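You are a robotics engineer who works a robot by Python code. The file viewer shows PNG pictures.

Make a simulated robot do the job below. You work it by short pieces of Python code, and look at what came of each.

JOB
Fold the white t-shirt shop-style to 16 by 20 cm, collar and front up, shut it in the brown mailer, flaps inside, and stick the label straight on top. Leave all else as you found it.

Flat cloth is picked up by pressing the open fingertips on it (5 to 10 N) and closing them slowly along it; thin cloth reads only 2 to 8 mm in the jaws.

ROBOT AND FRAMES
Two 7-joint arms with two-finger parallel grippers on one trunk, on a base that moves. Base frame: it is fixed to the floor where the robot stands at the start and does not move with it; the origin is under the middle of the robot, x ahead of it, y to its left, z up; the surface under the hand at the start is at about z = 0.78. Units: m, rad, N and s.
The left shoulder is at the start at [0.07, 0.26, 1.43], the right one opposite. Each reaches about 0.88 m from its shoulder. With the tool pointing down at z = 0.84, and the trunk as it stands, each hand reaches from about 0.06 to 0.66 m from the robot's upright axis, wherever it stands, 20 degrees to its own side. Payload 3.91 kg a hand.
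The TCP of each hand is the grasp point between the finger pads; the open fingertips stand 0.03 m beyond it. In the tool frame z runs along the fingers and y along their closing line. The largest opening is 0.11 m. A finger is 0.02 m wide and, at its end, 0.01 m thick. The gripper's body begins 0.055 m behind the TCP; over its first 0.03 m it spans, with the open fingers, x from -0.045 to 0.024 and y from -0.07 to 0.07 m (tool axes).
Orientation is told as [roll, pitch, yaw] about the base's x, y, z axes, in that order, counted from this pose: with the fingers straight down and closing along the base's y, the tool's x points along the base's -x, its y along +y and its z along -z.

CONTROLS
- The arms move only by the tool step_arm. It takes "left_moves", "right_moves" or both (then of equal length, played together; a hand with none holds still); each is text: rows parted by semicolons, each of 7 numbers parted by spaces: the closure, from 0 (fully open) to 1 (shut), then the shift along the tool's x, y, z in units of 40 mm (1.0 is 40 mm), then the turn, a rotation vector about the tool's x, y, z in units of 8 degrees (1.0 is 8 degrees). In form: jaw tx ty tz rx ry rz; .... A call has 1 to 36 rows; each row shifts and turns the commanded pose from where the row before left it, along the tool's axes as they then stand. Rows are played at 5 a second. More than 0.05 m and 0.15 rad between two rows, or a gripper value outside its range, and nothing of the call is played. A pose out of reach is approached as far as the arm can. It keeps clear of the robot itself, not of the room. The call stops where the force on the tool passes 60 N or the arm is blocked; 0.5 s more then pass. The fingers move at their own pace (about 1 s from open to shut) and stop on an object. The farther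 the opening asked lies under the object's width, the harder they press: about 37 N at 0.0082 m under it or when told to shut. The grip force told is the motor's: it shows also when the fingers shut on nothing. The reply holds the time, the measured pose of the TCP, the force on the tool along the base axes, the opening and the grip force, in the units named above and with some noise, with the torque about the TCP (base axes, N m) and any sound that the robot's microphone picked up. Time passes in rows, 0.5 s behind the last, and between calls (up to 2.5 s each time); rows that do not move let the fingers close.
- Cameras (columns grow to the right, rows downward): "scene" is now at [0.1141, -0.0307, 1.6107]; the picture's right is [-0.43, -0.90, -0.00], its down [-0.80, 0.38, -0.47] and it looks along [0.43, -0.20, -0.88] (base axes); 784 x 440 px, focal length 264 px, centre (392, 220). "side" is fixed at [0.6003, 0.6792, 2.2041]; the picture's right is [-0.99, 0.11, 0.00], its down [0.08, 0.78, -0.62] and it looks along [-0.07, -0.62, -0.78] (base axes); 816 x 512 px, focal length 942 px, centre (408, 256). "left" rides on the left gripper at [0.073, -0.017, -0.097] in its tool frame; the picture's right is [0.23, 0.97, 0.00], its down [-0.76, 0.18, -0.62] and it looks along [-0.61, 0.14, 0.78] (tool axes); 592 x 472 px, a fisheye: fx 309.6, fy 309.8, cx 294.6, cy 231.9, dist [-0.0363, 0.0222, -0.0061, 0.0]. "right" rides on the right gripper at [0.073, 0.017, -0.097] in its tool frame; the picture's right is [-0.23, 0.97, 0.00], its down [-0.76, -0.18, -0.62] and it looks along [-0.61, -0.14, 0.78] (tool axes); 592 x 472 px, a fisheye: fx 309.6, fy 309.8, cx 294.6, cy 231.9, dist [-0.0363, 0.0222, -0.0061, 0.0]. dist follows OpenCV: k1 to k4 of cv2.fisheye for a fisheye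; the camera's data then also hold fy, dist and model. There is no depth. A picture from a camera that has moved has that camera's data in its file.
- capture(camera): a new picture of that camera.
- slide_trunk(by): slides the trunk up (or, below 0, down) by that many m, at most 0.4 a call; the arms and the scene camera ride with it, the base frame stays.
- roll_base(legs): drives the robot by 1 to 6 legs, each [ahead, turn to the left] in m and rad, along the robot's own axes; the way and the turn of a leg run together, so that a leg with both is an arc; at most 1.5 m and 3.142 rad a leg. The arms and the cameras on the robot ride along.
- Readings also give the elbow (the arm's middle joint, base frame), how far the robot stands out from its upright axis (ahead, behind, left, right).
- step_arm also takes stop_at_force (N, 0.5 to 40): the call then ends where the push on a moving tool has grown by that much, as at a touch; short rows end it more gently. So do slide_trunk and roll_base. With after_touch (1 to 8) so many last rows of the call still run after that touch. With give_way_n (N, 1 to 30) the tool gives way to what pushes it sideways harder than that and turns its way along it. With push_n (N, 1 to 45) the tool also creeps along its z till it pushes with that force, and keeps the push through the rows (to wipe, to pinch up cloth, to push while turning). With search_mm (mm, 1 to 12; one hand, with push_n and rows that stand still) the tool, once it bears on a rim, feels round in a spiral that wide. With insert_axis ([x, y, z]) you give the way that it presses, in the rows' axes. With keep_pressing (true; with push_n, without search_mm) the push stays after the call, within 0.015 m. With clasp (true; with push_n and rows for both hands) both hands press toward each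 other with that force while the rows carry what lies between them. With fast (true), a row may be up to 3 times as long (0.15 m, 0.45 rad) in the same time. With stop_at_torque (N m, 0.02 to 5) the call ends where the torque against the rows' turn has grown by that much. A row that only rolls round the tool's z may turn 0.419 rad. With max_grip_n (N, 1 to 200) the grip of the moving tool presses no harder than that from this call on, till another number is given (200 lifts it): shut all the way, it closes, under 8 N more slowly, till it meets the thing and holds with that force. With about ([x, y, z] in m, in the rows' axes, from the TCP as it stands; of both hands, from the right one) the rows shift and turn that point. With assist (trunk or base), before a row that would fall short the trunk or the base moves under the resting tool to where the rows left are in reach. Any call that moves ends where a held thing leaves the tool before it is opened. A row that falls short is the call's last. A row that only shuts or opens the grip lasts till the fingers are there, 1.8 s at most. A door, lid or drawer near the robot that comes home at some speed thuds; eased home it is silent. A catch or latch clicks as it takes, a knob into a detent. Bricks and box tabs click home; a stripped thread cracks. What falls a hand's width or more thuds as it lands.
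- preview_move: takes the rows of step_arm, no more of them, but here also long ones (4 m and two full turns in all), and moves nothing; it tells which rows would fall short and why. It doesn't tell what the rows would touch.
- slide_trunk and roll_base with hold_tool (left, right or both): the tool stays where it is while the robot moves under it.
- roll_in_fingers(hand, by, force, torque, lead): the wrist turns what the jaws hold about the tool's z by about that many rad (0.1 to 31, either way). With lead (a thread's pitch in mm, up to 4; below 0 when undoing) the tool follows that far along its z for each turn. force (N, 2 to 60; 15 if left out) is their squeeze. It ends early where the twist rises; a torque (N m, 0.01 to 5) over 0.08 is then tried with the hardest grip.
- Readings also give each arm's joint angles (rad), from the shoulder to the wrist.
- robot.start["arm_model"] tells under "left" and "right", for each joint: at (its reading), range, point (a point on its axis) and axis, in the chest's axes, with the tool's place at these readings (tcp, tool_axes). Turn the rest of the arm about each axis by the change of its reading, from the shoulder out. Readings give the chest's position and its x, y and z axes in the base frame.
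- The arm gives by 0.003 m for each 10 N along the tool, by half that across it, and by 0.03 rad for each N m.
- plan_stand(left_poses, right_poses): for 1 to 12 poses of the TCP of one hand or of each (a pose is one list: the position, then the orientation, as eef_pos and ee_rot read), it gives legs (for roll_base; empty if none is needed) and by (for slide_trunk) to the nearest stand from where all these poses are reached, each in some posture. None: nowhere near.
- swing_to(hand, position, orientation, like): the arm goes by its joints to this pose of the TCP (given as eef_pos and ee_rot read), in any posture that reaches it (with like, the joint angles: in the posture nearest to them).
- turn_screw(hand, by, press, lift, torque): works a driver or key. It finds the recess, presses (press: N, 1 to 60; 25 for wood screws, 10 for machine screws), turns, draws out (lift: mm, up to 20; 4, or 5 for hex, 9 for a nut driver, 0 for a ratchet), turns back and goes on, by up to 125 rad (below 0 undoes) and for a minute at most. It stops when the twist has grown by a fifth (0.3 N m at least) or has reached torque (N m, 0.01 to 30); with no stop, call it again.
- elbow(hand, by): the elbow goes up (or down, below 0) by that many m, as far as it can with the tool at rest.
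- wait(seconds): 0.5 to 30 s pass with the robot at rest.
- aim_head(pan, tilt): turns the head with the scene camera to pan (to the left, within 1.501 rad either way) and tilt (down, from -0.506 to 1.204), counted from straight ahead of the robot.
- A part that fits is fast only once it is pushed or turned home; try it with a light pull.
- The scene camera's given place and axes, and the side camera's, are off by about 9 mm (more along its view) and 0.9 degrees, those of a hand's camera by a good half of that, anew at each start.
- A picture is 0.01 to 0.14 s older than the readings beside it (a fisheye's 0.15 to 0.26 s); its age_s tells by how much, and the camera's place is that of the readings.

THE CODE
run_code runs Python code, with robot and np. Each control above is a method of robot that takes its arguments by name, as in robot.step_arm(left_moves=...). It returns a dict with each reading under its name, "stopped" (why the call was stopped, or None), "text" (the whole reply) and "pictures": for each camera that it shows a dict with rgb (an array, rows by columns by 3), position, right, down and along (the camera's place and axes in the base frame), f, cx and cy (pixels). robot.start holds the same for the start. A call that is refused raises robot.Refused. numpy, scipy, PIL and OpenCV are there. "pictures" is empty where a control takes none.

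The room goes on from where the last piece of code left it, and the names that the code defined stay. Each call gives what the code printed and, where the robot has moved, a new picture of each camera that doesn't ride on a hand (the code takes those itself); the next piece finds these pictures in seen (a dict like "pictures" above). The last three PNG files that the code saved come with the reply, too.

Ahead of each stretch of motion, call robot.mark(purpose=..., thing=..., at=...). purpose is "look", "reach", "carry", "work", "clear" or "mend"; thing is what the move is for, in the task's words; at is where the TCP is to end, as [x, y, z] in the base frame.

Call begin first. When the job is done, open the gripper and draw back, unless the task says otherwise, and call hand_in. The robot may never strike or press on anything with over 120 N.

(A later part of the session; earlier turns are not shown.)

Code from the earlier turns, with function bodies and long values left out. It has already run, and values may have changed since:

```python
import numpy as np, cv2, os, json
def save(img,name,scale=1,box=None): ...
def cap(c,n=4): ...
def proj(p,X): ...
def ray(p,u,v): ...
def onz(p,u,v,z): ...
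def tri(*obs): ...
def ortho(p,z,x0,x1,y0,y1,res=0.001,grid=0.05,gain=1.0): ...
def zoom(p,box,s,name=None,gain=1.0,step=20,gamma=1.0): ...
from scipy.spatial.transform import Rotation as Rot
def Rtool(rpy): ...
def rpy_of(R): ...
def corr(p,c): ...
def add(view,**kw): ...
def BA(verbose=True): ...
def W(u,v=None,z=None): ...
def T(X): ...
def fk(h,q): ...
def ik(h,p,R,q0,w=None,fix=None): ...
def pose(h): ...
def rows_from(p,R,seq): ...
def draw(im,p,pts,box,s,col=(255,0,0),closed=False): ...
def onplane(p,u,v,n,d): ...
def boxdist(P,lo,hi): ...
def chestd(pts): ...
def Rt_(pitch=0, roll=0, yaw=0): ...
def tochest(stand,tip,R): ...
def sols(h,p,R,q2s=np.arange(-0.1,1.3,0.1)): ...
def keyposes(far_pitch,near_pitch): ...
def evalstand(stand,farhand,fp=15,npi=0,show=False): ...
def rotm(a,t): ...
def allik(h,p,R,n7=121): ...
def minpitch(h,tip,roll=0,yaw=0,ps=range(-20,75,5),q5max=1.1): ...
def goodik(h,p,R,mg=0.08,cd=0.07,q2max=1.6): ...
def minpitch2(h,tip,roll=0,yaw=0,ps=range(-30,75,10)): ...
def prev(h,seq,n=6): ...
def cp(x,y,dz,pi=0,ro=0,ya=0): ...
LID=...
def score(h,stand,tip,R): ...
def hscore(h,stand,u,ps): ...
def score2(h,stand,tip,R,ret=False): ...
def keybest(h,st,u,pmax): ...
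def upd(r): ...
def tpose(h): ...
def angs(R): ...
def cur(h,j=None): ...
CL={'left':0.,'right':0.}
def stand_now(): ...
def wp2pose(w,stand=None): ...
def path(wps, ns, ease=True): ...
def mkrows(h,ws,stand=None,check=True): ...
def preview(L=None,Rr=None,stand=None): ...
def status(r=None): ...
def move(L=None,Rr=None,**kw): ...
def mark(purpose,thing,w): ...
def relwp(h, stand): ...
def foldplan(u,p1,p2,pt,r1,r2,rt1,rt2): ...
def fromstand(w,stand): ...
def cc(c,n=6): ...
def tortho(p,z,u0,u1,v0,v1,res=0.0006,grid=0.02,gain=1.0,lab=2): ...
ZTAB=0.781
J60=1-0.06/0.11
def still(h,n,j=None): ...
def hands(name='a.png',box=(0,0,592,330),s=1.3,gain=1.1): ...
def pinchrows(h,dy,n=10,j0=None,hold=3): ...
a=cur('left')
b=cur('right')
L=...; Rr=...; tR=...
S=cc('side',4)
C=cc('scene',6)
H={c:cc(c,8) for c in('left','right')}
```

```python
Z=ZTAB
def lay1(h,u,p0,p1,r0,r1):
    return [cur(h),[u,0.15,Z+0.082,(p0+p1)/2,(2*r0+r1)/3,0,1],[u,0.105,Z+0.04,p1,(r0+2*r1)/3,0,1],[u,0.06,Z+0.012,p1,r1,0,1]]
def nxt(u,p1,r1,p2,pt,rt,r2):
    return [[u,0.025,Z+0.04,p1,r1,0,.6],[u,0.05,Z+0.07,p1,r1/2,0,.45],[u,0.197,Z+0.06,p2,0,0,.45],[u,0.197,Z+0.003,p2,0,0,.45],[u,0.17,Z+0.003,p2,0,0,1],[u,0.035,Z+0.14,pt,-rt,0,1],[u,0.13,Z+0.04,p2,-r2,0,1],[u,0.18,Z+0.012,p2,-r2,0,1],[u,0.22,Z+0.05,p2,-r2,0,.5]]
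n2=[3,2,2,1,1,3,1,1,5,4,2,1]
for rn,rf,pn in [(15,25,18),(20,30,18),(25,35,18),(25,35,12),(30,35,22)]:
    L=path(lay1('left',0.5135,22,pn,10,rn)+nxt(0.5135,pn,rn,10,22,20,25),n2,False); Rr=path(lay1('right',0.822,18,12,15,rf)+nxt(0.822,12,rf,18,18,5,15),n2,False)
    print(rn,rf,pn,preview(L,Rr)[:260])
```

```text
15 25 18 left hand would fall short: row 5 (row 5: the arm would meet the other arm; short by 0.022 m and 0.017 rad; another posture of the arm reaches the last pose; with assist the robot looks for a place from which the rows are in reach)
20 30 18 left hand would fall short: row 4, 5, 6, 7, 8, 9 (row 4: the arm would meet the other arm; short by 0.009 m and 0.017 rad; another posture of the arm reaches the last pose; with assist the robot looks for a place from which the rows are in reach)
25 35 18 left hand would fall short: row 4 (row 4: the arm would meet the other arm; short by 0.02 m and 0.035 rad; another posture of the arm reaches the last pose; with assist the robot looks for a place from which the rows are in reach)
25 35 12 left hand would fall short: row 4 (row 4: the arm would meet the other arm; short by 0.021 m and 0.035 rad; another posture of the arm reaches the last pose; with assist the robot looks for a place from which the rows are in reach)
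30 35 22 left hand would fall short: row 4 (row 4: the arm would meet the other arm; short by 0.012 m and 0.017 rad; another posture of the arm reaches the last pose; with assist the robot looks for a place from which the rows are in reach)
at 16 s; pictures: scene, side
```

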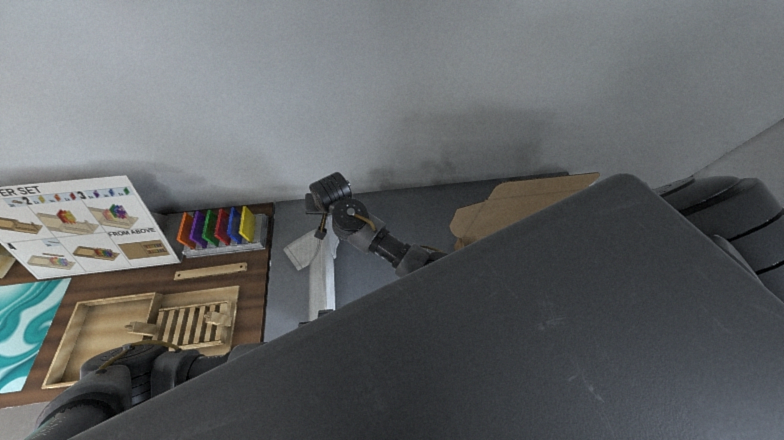

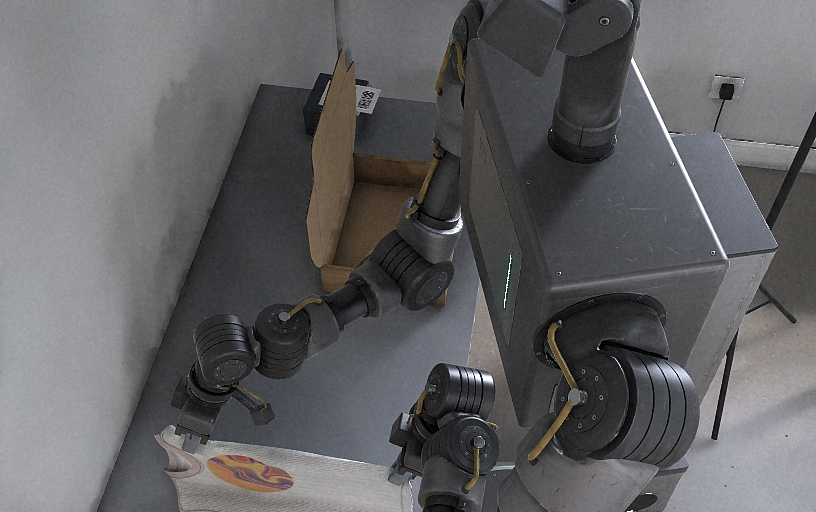

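```python
n1=[5,4,5]
for rn,rf,pn,pf in [(10,25,18,12),(15,25,18,12),(20,30,18,12),(25,35,18,12),(25,30,22,18),(30,35,22,18)]:
    L=path(lay1('left',0.5135,22,pn,10,rn)+nxt(0.5135,pn,rn,10,22,20,25)[:3],n1+[3,3,6]); Rr=path(lay1('right',0.822,18,pf,15,rf)+nxt(0.822,pf,rf,18,18,5,15)[:3],n1+[3,3,6])
    print(rn,rf,pn,pf,preview(L,Rr)[:160])
st=stand_now()
for rf in (25,35):
    p,R=tochest(st,[0.822,0.025,Z+0.04],Rt_(12,rf)); Q,E,m,c=goodik('right',p,R,mg=0,cd=0.055)
    Rb=Rot.from_euler('z',np.radians(st[2])).as_matrix()
    for q in Q[::5]:
        pts=fk('right',q)[2]@Rb.T+[st[0],st[1],st[3]]
        seg=np.r_[np.linspace(pts[3],pts[4],8),np.linspace(pts[4],pts[5],3)]
        print(rf,np.round(q,2),np.round(pts[3],2),np.round(pts[4],2),round(np.linalg.norm(seg[:,None]-LID[None],axis=-1).min(),3))
```

```text
10 25 18 12 left hand would fall short: row 9, 16, 17, 18 (row 9: the arm would meet the other arm; short by 0.013 m and 0.0 rad; another posture of the arm reaches the las
15 25 18 12 every row is in reach
20 30 18 12 left hand would fall short: row 7, 8, 9, 11, 12, 16, 17 (row 7: the arm would meet the other arm; short by 0.01 m and 0.017 rad; another posture of the arm reac
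25 35 18 12 left hand would fall short: row 6, 7 (row 6: the arm would meet the other arm; short by 0.005 m and 0.0 rad; another posture of the arm reaches the last pose; w
25 30 22 18 left hand would fall short: row 9 (row 9: the arm would meet the other arm; short by 0.013 m and 0.017 rad; another posture of the arm reaches the last pose; wi
30 35 22 18 left hand would fall short: row 7, 8, 10, 11, 12, 13, 14, 15, 16 (row 7: the arm would meet the other arm; short by 0.003 m and 0.0 rad; another posture of the 
25 [ 1.25 -0.22  2.5   1.47  0.83 -0.64 -2.6 ] [0.74 0.03 1.29] [ 0.8  -0.07  1.09] 0.086
25 [ 1.11 -0.38  2.14  1.44  0.96 -0.8  -2.35] [0.7  0.07 1.25] [ 0.8  -0.06  1.09] 0.086
25 [ 0.13 -0.18  0.6   1.45 -0.89 -1.25  0.65] [ 0.49 -0.06  1.06] [ 0.71 -0.11  1.01] 0.015
25 [ 0.11 -0.07  0.45  1.43 -0.99 -1.16  0.9 ] [ 0.5  -0.1   1.06] [ 0.73 -0.13  1.01] 0.015
25 [ 0.1   0.07  0.24  1.43 -1.03 -1.03  1.15] [ 0.51 -0.15  1.06] [ 0.74 -0.14  1.02] 0.015
25 [ 0.11  0.25 -0.03  1.43 -1.   -0.88  1.4 ] [ 0.53 -0.2   1.07] [ 0.76 -0.14  1.03] 0.025
25 [ 0.18  0.44 -0.36  1.45 -0.89 -0.71  1.65] [ 0.57 -0.25  1.09] [ 0.77 -0.14  1.05] 0.004
25 [ 0.33  0.61 -0.76  1.48 -0.74 -0.56  1.9 ] [ 0.62 -0.29  1.13] [ 0.78 -0.13  1.06] 0.027
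25 [ 0.58  0.72 -1.25  1.5  -0.54 -0.44  2.15] [ 0.67 -0.3   1.18] [ 0.78 -0.12  1.07] 0.026
25 [ 0.87  0.72 -1.79  1.52 -0.31 -0.36  2.4 ] [ 0.72 -0.28  1.23] [ 0.78 -0.11  1.08] 0.025
25 [ 1.13  0.62 -2.28  1.53 -0.07 -0.33  2.65] [ 0.77 -0.24  1.27] [ 0.78 -0.11  1.08] 0.063
35 [ 1.18 -0.1   2.51  1.36  1.05 -0.68 -2.75] [ 0.75 -0.01  1.26] [ 0.81 -0.12  1.06] 0.067
35 [ 1.05 -0.26  2.13  1.33  1.17 -0.9  -2.5 ] [0.71 0.03 1.23] [ 0.81 -0.1   1.07] 0.067
35 [ 0.9  -0.36  1.79  1.32  1.21 -1.11 -2.25] [0.67 0.05 1.2 ] [ 0.81 -0.08  1.06] 0.067
35 [ 0.26 -0.26  0.99  1.34 -1.14 -1.28  0.55] [ 0.52 -0.03  1.07] [ 0.71 -0.14  0.98] 0.014
35 [ 0.19 -0.14  0.77  1.32 -1.21 -1.14  0.8 ] [ 0.51 -0.08  1.06] [ 0.72 -0.15  0.99] 0.022
35 [ 0.13  0.01  0.48  1.32 -1.18 -0.94  1.05] [ 0.51 -0.13  1.06] [ 0.74 -0.17  1.  ] 0.015
35 [ 0.09  0.21  0.14  1.35 -1.08 -0.71  1.3 ] [ 0.52 -0.2   1.07] [ 0.75 -0.17  1.01] 0.011
35 [ 0.13  0.43 -0.24  1.39 -0.9  -0.51  1.55] [ 0.55 -0.26  1.09] [ 0.76 -0.17  1.03] 0.021
35 [ 0.25  0.62 -0.67  1.43 -0.68 -0.34  1.8 ] [ 0.6  -0.3   1.13] [ 0.77 -0.16  1.04] 0.024
35 [ 0.48  0.75 -1.17  1.46 -0.43 -0.24  2.05] [ 0.65 -0.32  1.17] [ 0.77 -0.15  1.05] 0.022
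35 [ 0.77  0.77 -1.72  1.48 -0.15 -0.18  2.3 ] [ 0.7  -0.3   1.22] [ 0.77 -0.15  1.05] 0.016
35 [ 1.04  0.69 -2.24  1.48  0.13 -0.18  2.55] [ 0.75 -0.27  1.26] [ 0.77 -0.15  1.06] 0.023
at 16 s; pictures: scene, side
```

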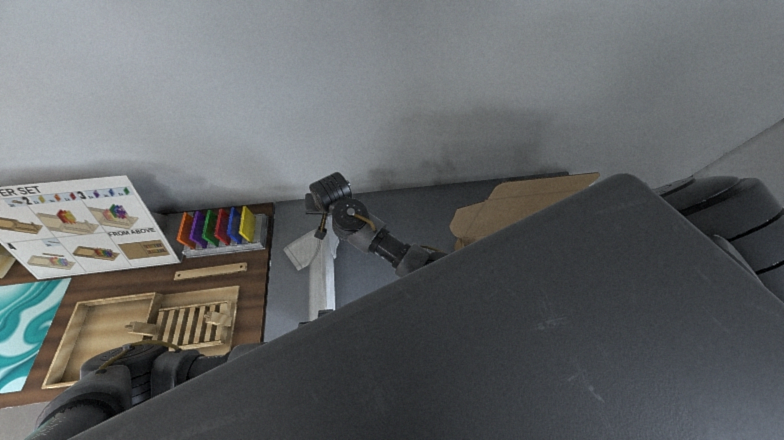

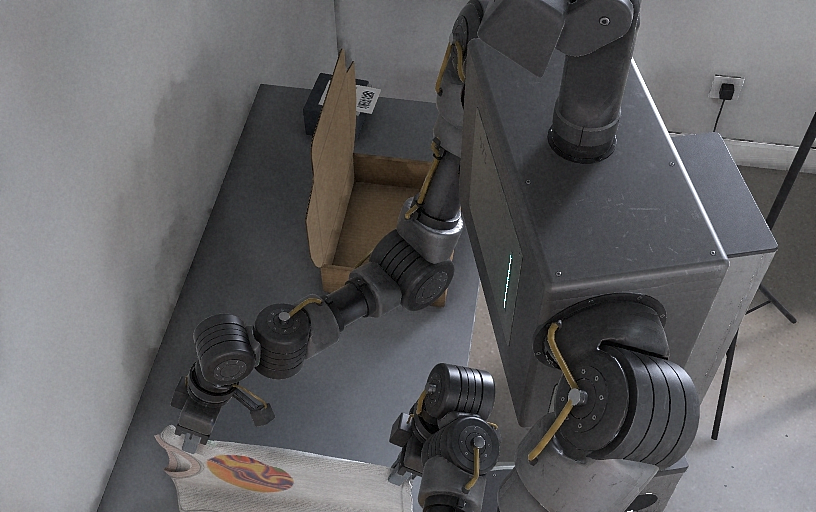

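```python
def armpts(h,w,st=None,q2r=(-0.15,0.35)):
    st=st or stand_now(); p,R=tochest(st,w[:3],Rt_(*w[3:6])); Q,E,m,c=goodik(h,p,R,mg=0,cd=0.055)
    Q=Q[(Q[:,1]>q2r[0])&(Q[:,1]<q2r[1])&(np.abs(Q[:,2])<2.2)]
    Rb=Rot.from_euler('z',np.radians(st[2])).as_matrix()
    return [(q,fk(h,q)[2]@Rb.T+[st[0],st[1],st[3]]) for q in Q[::2]]
def liddist(h,w,st=None,**k):
    d=[np.linalg.norm(np.r_[np.linspace(p[3],p[4],8),np.linspace(p[4],p[5],3)][:,None]-LID[None],axis=-1).min() for q,p in armpts(h,w,st,**k)]
    return (round(min(d),3),round(max(d),3)) if d else None
for v in (0.07,0.05):
  for pf in (12,25):
    print(v,pf,[ (rf,liddist('right',[0.822,v,Z+0.02,pf,rf,0])) for rf in (0,5,10,15,20)])
def lay1(h,u,p0,p1,r0,r1):
    return [cur(h),[u,0.155,Z+0.086,(p0+p1)/2,(2*r0+r1)/3,0,1],[u,0.112,Z+0.04,p1,(r0+2*r1)/3,0,1],[u,0.07,Z+0.011,p1,r1,0,1]]
def rel1(u,p1,r1,p2):
    return [[u,0.05,Z+0.03,p1,r1/2,0,.65],[u,0.075,Z+0.065,p1,0,0,.5],[u,0.205,Z+0.05,p2,0,0,J60]]
for rn,rf,pn,pf in [(10,10,18,15),(15,10,18,15),(10,10,15,12),(5,10,15,12),(15,12,22,18),(10,10,22,18)]:
    L=path(lay1('left',0.5135,22,pn,10,rn)+rel1(0.5135,pn,rn,10),n1+[3,3,6]); Rr=path(lay1('right',0.822,18,pf,15,rf)+rel1(0.822,pf,rf,18),n1+[3,3,6])
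    print(rn,rf,pn,pf,preview(L,Rr)[:160])
```

```text
0.07 12 [(0, (np.float64(0.042), np.float64(0.179))), (5, (np.float64(0.033), np.float64(0.162))), (10, (np.float64(0.025), np.float64(0.138))), (15, (np.float64(0.025), np.float64(0.11))), (20, (np.float64(0.019), np.float64(0.081)))]
0.07 25 [(0, (np.float64(0.077), np.float64(0.195))), (5, (np.float64(0.076), np.float64(0.178))), (10, (np.float64(0.075), np.float64(0.156))), (15, (np.float64(0.074), np.float64(0.134))), (20, (np.float64(0.06), np.float64(0.114)))]
0.05 12 [(0, (np.float64(0.032), np.float64(0.174))), (5, (np.float64(0.023), np.float64(0.152))), (10, (np.float64(0.019), np.float64(0.125))), (15, (np.float64(0.013), np.float64(0.09))), (20, (np.float64(0.016), np.float64(0.061)))]
0.05 25 [(0, (np.float64(0.078), np.float64(0.176))), (5, (np.float64(0.082), np.float64(0.158))), (10, (np.float64(0.073), np.float64(0.137))), (15, (np.float64(0.063), np.float64(0.115))), (20, (np.float64(0.051), np.float64(0.096)))]
10 10 18 15 every row is in reach
15 10 18 15 left hand would fall short: row 14 (row 14: the arm would meet the robot's body; short by 0.008 m and 0.0 rad; another posture of the arm reaches the last pose;
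10 10 15 12 every row is in reach
5 10 15 12 every row is in reach
15 12 22 18 left hand would fall short: row 14, 15 (row 14: the arm would meet the robot's body; short by 0.008 m and 0.0 rad; another posture of the arm reaches the last p
10 10 22 18 every row is in reach
at 16 s; pictures: scene, side
```

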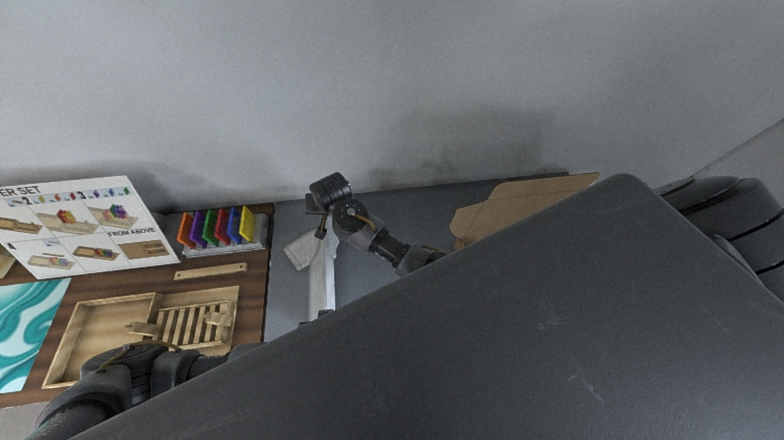

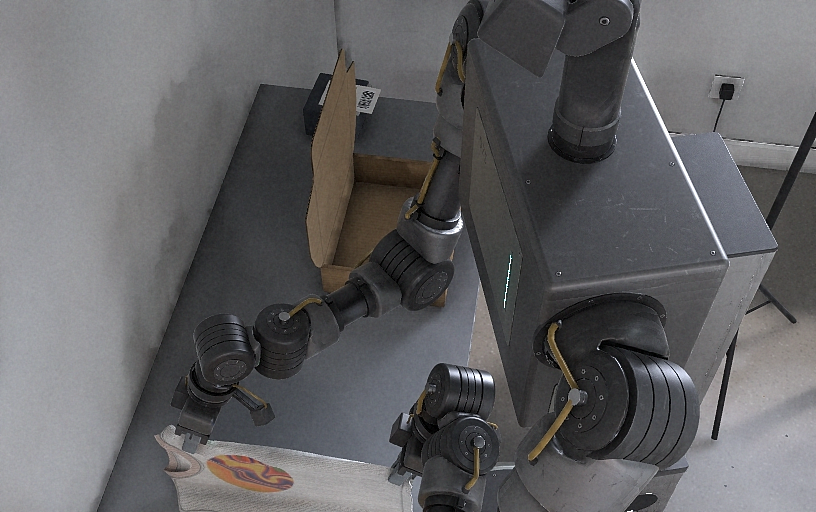

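```python
rn,rf,pn,pf=10,10,20,19
L=path(lay1('left',0.5135,22,pn,10,rn),n1); Rr=path(lay1('right',0.822,18,pf,15,rf),n1)
t=preview(L,Rr); print(t)
assert t.startswith('every')
mark('work','white t-shirt',Rr[-1])
r=move(L,Rr)
H=hands(box=(0,0,592,330))
S=cc('side',4); zoom(S,(160,300,460,512),4,'b.png',gain=1.2)
C=cc('scene',6); zoom(C,(260,170,460,330),5,'c.png',gain=1.3)
```

```text
every row is in reach
left [0.5132 0.0698 0.7919] [20.2 10.2 -0.1] w 0.0047 g 9.5 F [0.8 0.1 0.2] q [ 0.34 -0.1  -1.91  1.4   0.24 -1.55  1.3 ] el [0.4  0.33 1.07]
right [0.822  0.0699 0.7914] [19.4 10.  -0. ] w 0.0041 g 14.1 F [-1.   0.1  0.3] q [ 0.05 -0.05 -0.14  1.43  0.1  -1.1   0.39] el [ 0.47 -0.1   1.05]
{"left joints allow a turn about the tool's z of": [1.571, -1.047], "right joints allow a turn about the tool's z of": [0.349, -6.109]}
t 19.0
at 19 s; pictures: scene, side, a.png, b.png, c.png
```

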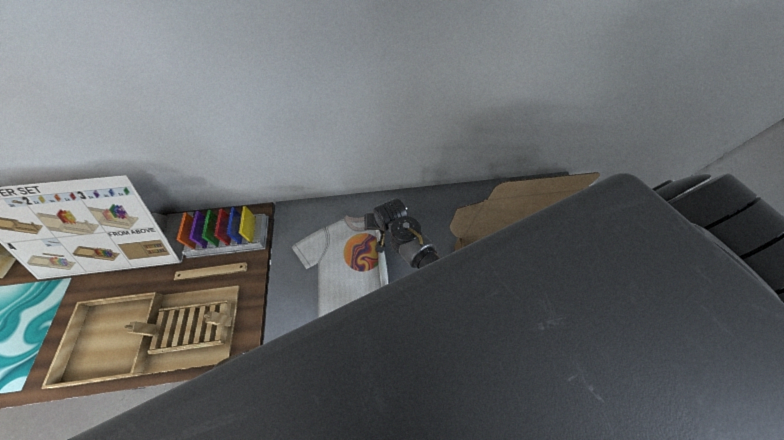

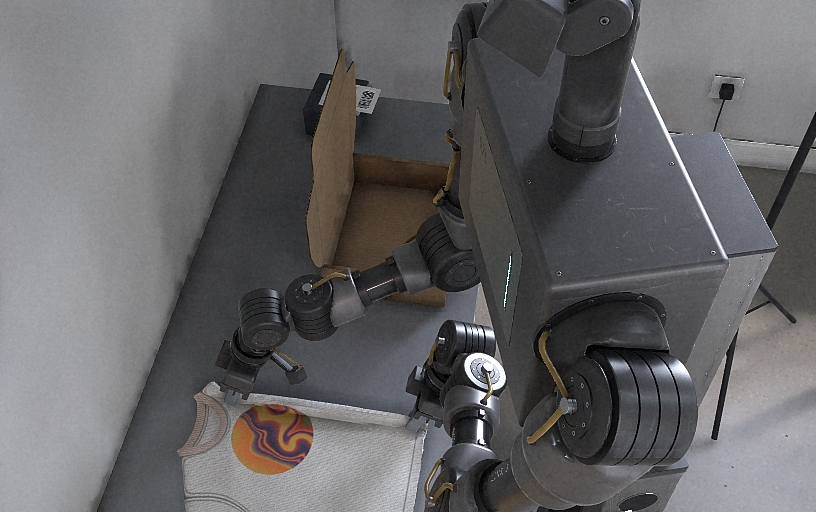

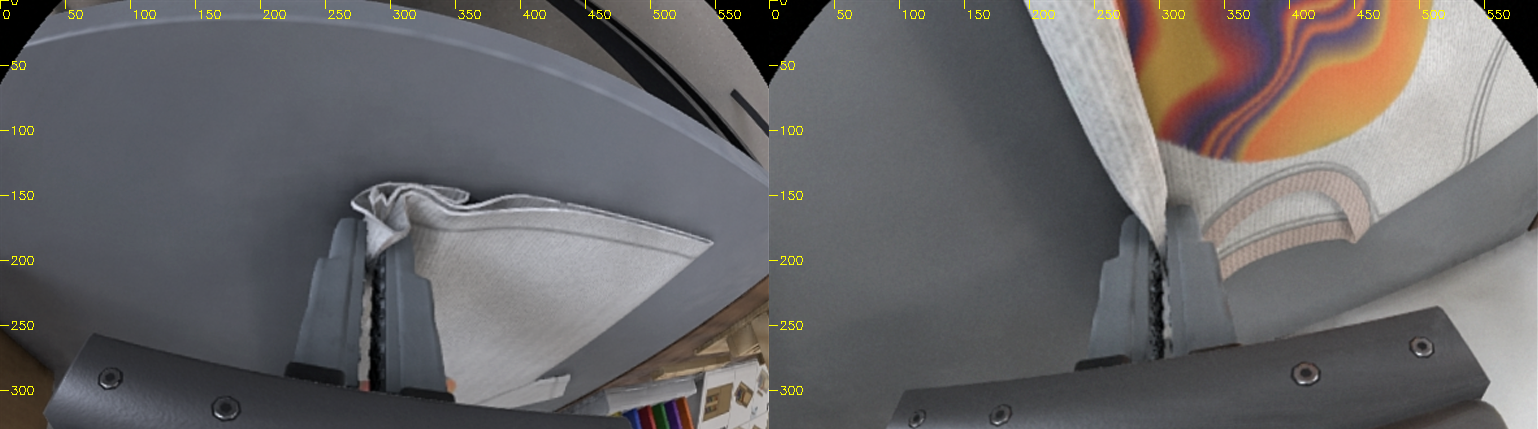

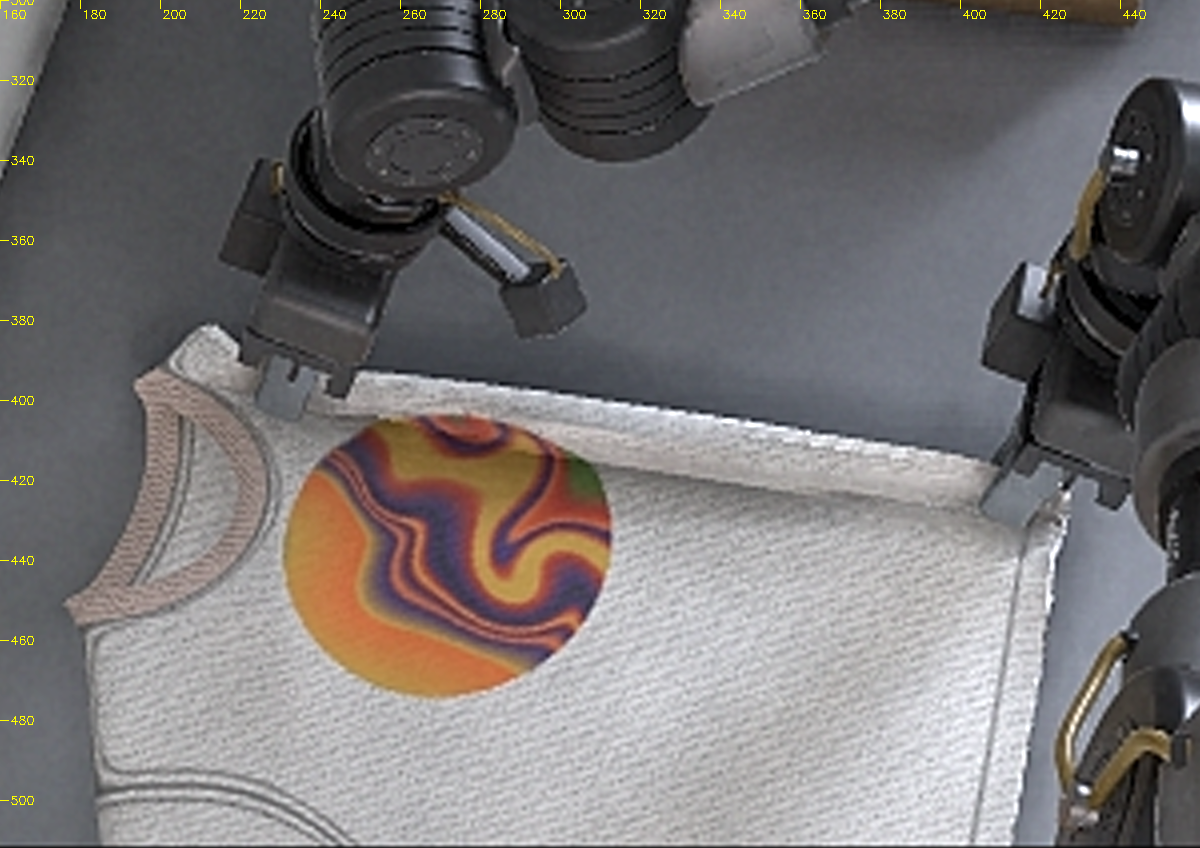

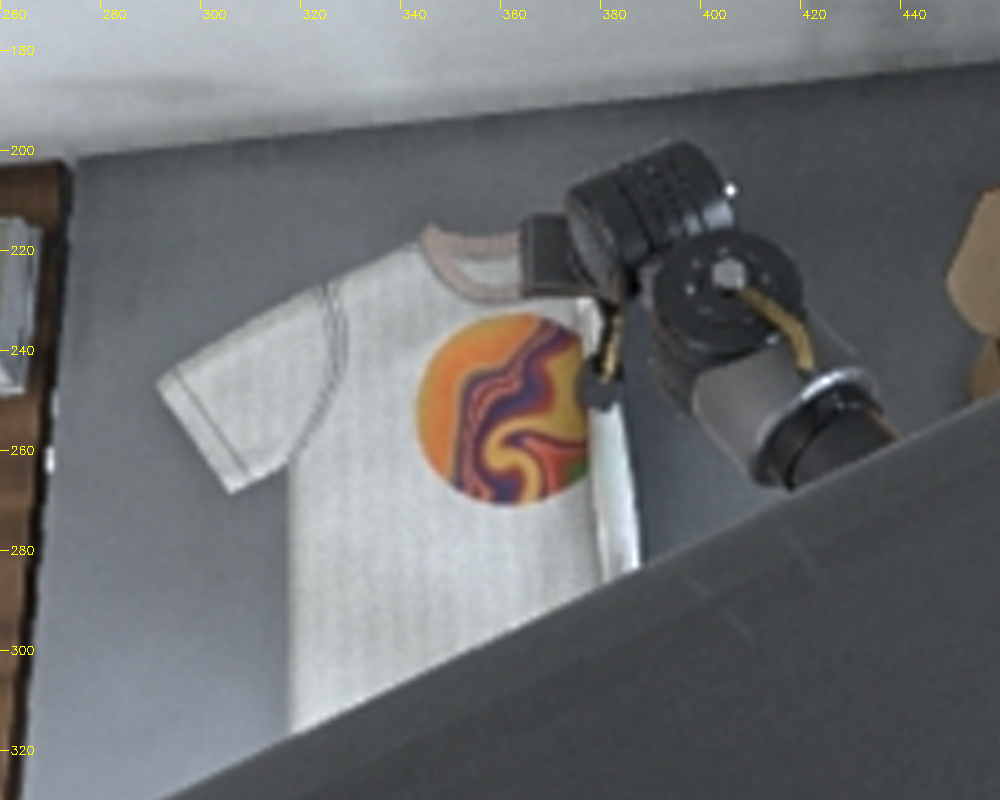

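```python
def jw(w): return 1-w/0.11
def rel1(h,u,p1,p2,v2):
    return [cur(h),[u,0.060,Z+0.012,p1,8,0,jw(0.026)],[u,0.038,Z+0.021,p1,3,0,jw(0.03)],[u,0.05,Z+0.06,p1,0,0,jw(0.045)],[u,v2,Z+0.05,p2,0,0,J60]]
for p2n,p2f in [(5,15),(10,18),(10,22)]:
    L=path(rel1('left',0.5125,20,p2n,0.206),[3,3,3,7]); Rr=path(rel1('right',0.821,19,p2f,0.206),[3,3,3,7])
    t=preview(L,Rr); print(t)
    if t.startswith('every'): break
assert t.startswith('every')
mark('clear','white t-shirt',Rr[-1])
r=move(L,Rr)
H=hands(box=(0,0,592,330))
S=cc('side',4); C=cc('scene',6)
save(np.hstack([tortho(p,0.785,0.46,0.91,0.0,0.38,res=0.0008) for p in(S,H['left'],H['right'])]),'b.png')
zoom(S,(160,300,460,512),4,'c.png',gain=1.2)
```

```text
every row is in reach
left [0.5132 0.2062 0.8299] [ 4.9 -0.4 -0. ] w 0.0581 g 0.1 F [ 0.7 -0.2  0.2] q [-0.07  0.19 -0.98  1.85  0.06 -1.58  0.61] el [0.25 0.4  1.05]
right [0.8214 0.2062 0.8312] [15.   0.   0.1] w 0.0582 g 0.1 F [ 0.   0.  -0.3] q [ 0.37 -0.14 -0.64  1.12  0.44 -1.33  0.54] el [ 0.56 -0.02  1.09]
{"left joints allow a turn about the tool's z of": [4.538, -3.316], "right joints allow a turn about the tool's z of": [0.0, -6.283]}
t 22.9
at 23 s; pictures: scene, side, a.png, b.png, c.png
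```

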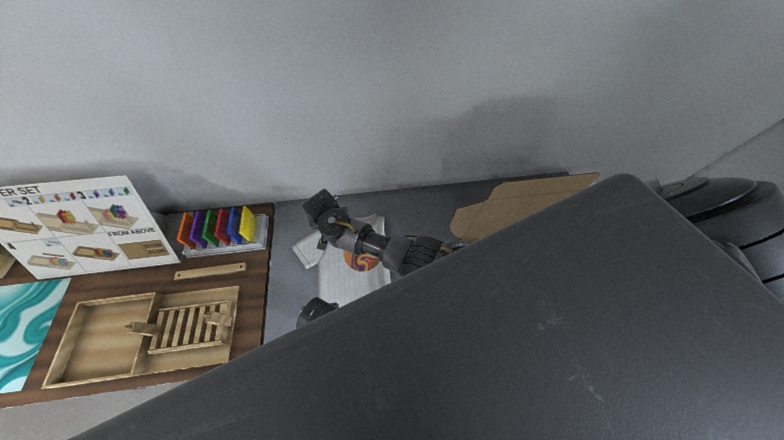

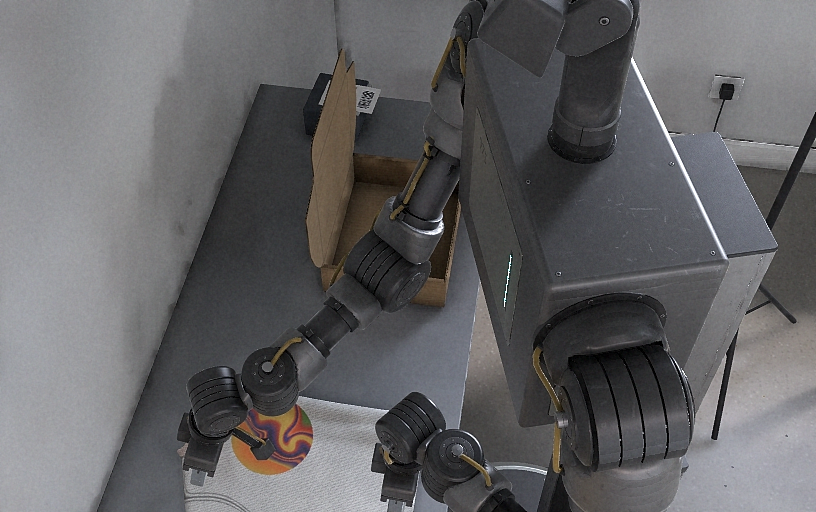

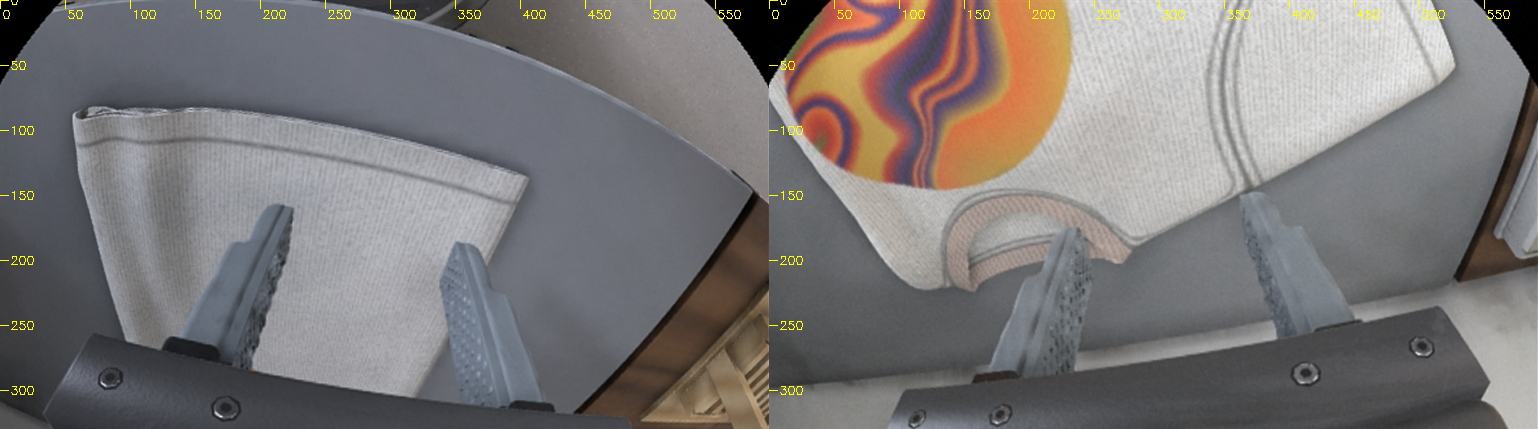

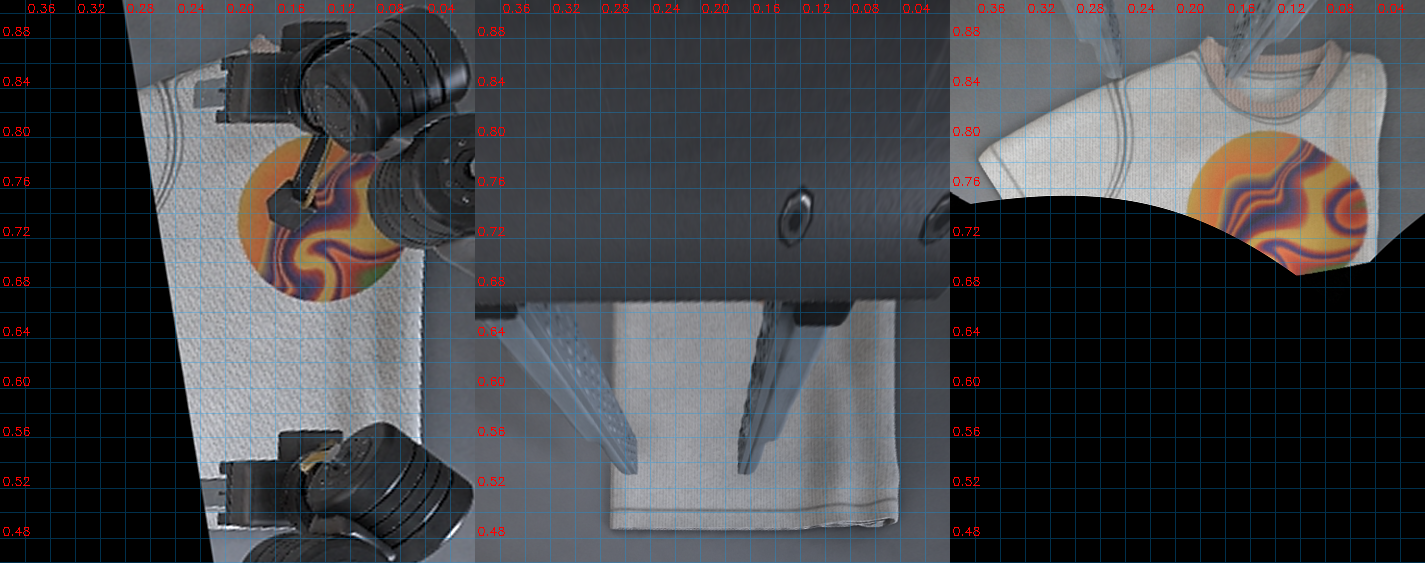

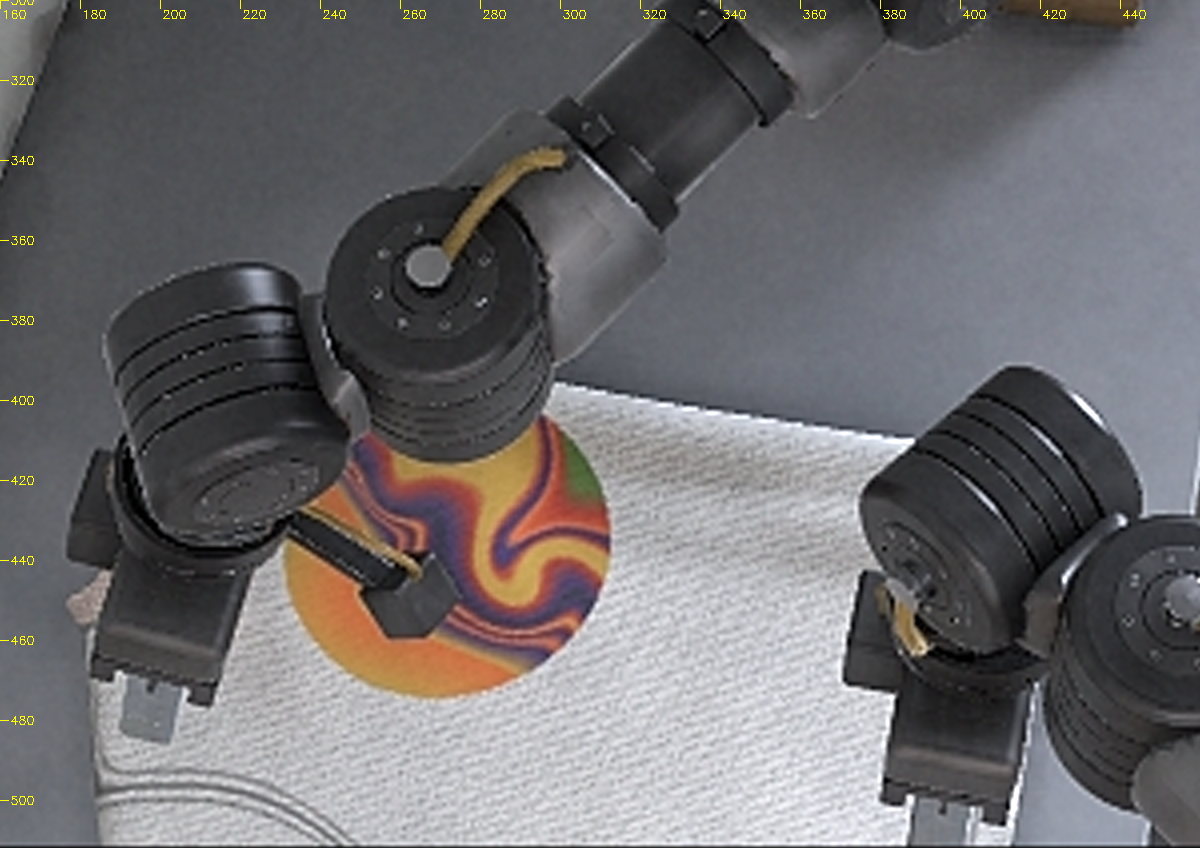

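```python
gL=np.array([0.512,0.208,0.787,5,0,0,J60]); gR=np.array([0.822,0.208,0.7885,15,0,0,J60])
L=path([cur('left'),gL],[3]); Rr=path([cur('right'),gR],[3])
t=preview(L,Rr); print(t); assert t.startswith('every')
mark('reach','white t-shirt',gR)
r=move(L,Rr)
mark('work','white t-shirt',gR+[0,-0.0275,-0.004,0,0,0,0])
r=upd(robot.step_arm(left_moves=still('left',5)+'; '+pinchrows('left',-0.0275,hold=2),right_moves=still('right',5)+'; '+pinchrows('right',-0.0275,hold=2),push_n=7)); CL.update(left=1.,right=1.); status(r)
H=hands()
S=cc('side',4); zoom(S,(160,330,460,512),4,'b.png',gain=1.2)
```

```text
every row is in reach
left [0.5111 0.2083 0.787 ] [ 4.9  0.2 -0.1] w 0.0581 g 0.1 F [-0.  -0.3  0. ] q [-0.06  0.19 -1.    1.71  0.06 -1.45  0.62] el [0.25 0.4  1.05]
right [0.8222 0.2079 0.7887] [15.  -0.1  0.1] w 0.0582 g 0.1 F [ 0.3 -0.1 -0.8] q [ 0.4  -0.15 -0.63  0.92  0.26 -1.18  0.72] el [ 0.57 -0.01  1.1 ]
{"left joints allow a turn about the tool's z of": [6.109, -2.618], "right joints allow a turn about the tool's z of": [0.0, -6.283]}
t 23.9
left [0.5127 0.1812 0.7829] [5.3 0.1 0.1] w 0.0046 g 11.5 F [0.5 1.1 7.1] q [-0.02  0.16 -1.09  1.65  0.11 -1.44  0.67] el [0.27 0.39 1.05]
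right [0.8241 0.1828 0.7845] [15.3  0.4  0. ] w 0.0046 g 37.1 F [-1.2  1.5  8. ] q [ 0.36 -0.1  -0.6   1.    0.24 -1.18  0.7 ] el [ 0.57 -0.03  1.09]
{'left_mean force': [0.86, 1.53, 7.59], 'right_mean force': [-0.05, 1.82, 7.29], "left joints allow a turn about the tool's z of": [6.109, -2.443], "right joints allow a turn about the tool's z of": [0.175, -6.283]}
t 28.0
at 28 s; pictures: scene, side, a.png, b.png
```

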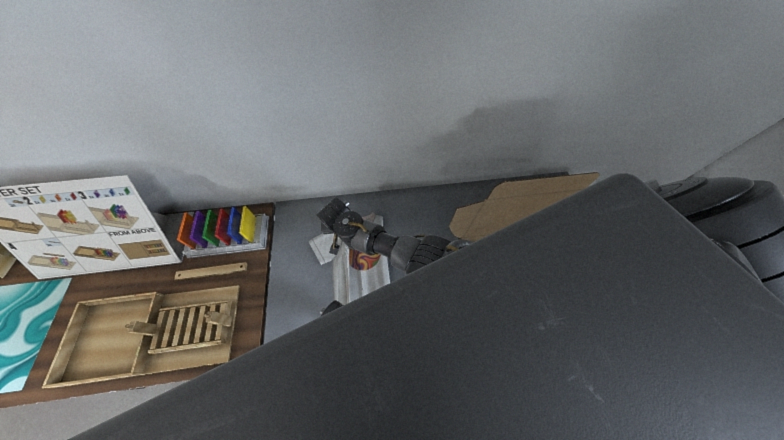

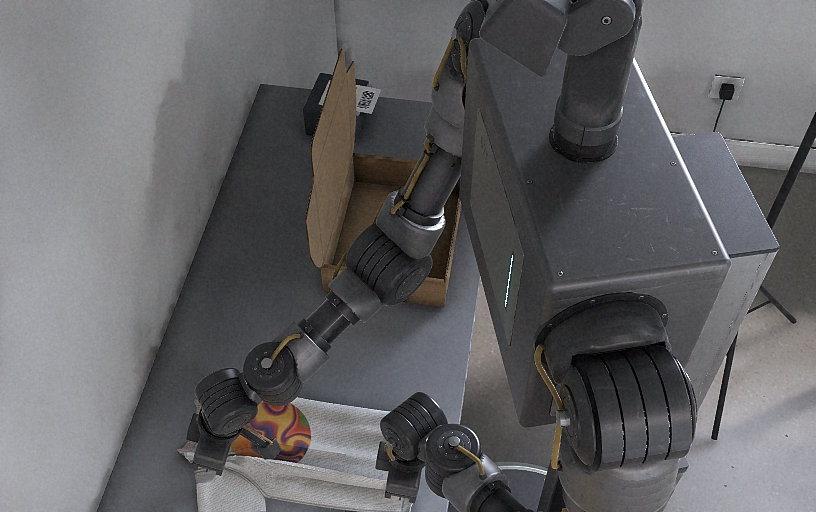

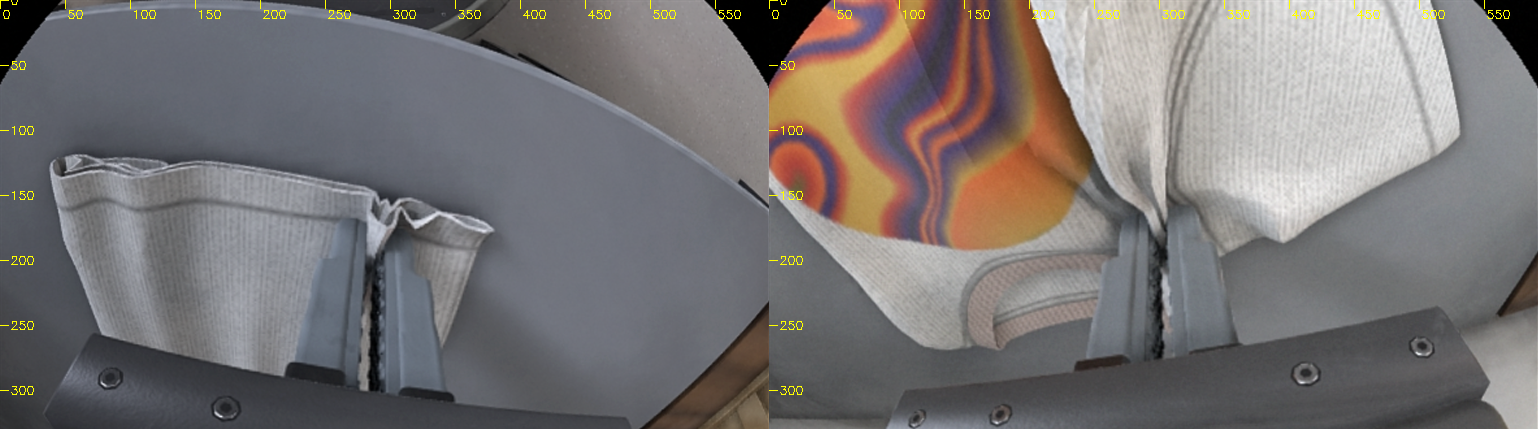

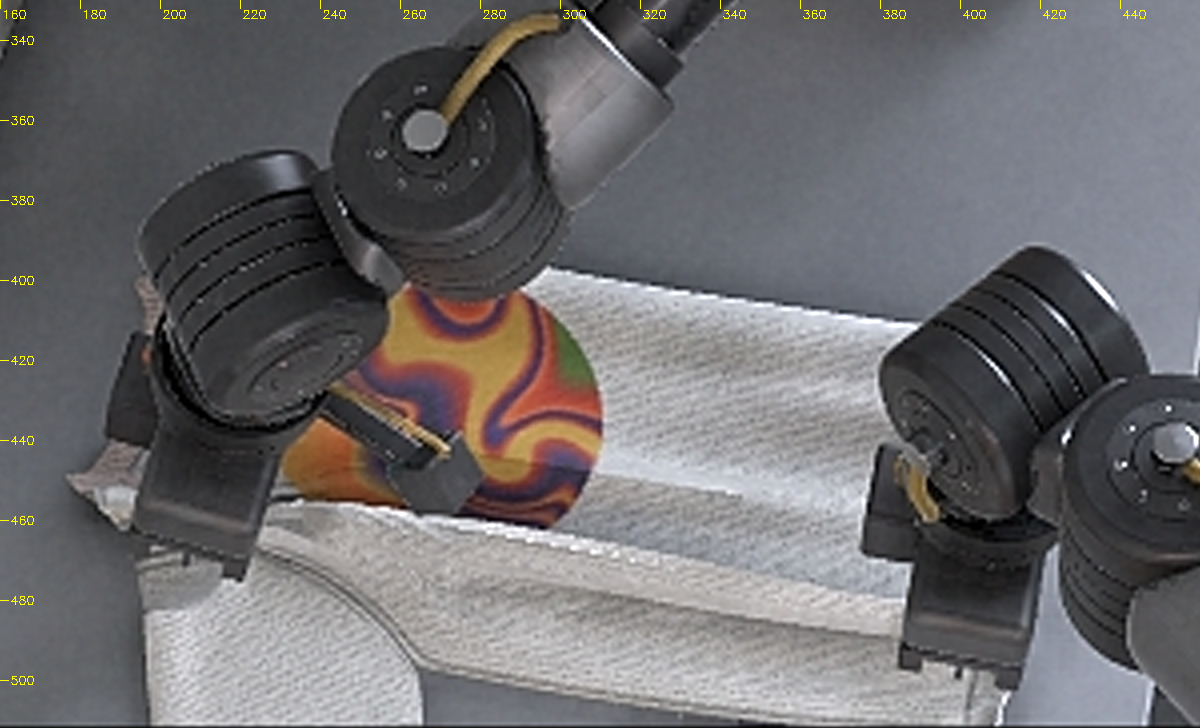

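```python
a=cur('left'); b=cur('right')
def lay2(top,u,p1,r1):
    return [[u,0.115,Z+0.08,(top[3]+p1)/2,(2*top[4]+r1)/3,0,1],[u,0.155,Z+0.038,p1,(top[4]+2*r1)/3,0,1],[u,0.186,Z+0.014,p1,r1,0,1]]
for pn,pf,rn,rf,rf1 in [(15,15,-20,-10,-15),(18,18,-20,-10,-15),(20,18,-20,-10,-10),(22,20,-20,-5,-5),(25,20,-25,-5,-5)]:
    tL=np.array([0.513,0.045,Z+0.138,pn,rn,0,1]); tR=np.array([0.824,0.045,Z+0.138,pf,rf,0,1])
    L=path([a,tL],[12]); Rr=path([b,tR],[12])
    L[:,2]=np.maximum(L[:,2],a[2]+0.003); Rr[:,2]=np.maximum(Rr[:,2],b[2]+0.003)
    L2=path([tL]+lay2(tL,0.513,8,-30),n1); R2=path([tR]+lay2(tR,0.824,18,rf1),n1)
    t=preview(np.r_[L,L2],np.r_[Rr,R2]); print(pn,pf,t[:200],liddist('right',tR,q2r=(-0.15,0.15)))
    if t.startswith('every'): break
assert t.startswith('every')
mark('work','white t-shirt',tR)
r=move(L,Rr)
H=hands(box=(0,0,592,330))
S=cc('side',4); zoom(S,(160,300,460,512),4,'b.png',gain=1.2)
C=cc('scene',6); zoom(C,(300,170,460,330),5,'c.png',gain=1.3)
```

```text
15 15 every row is in reach (np.float64(0.099), np.float64(0.118))
left [0.513  0.0444 0.9165] [ 14.8 -20.2  -0. ] w 0.0046 g 11.8 F [ 0.3 -0.1 -0.2] q [-0.04  0.08 -1.27  1.97  0.19 -1.45  0.8 ] el [0.27 0.35 1.05]
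right [0.8249 0.0444 0.9157] [ 14.5 -10.   -0.1] w 0.0046 g 37.0 F [-0.6 -0.1 -0.5] q [ 0.3   0.24 -0.69  1.7   0.31 -1.79  0.63] el [ 0.59 -0.16  1.08]
{"left joints allow a turn about the tool's z of": [6.283, -2.618], "right joints allow a turn about the tool's z of": [2.967, -0.698]}
t 31.5
at 32 s; pictures: scene, side, a.png, b.png, c.png
```

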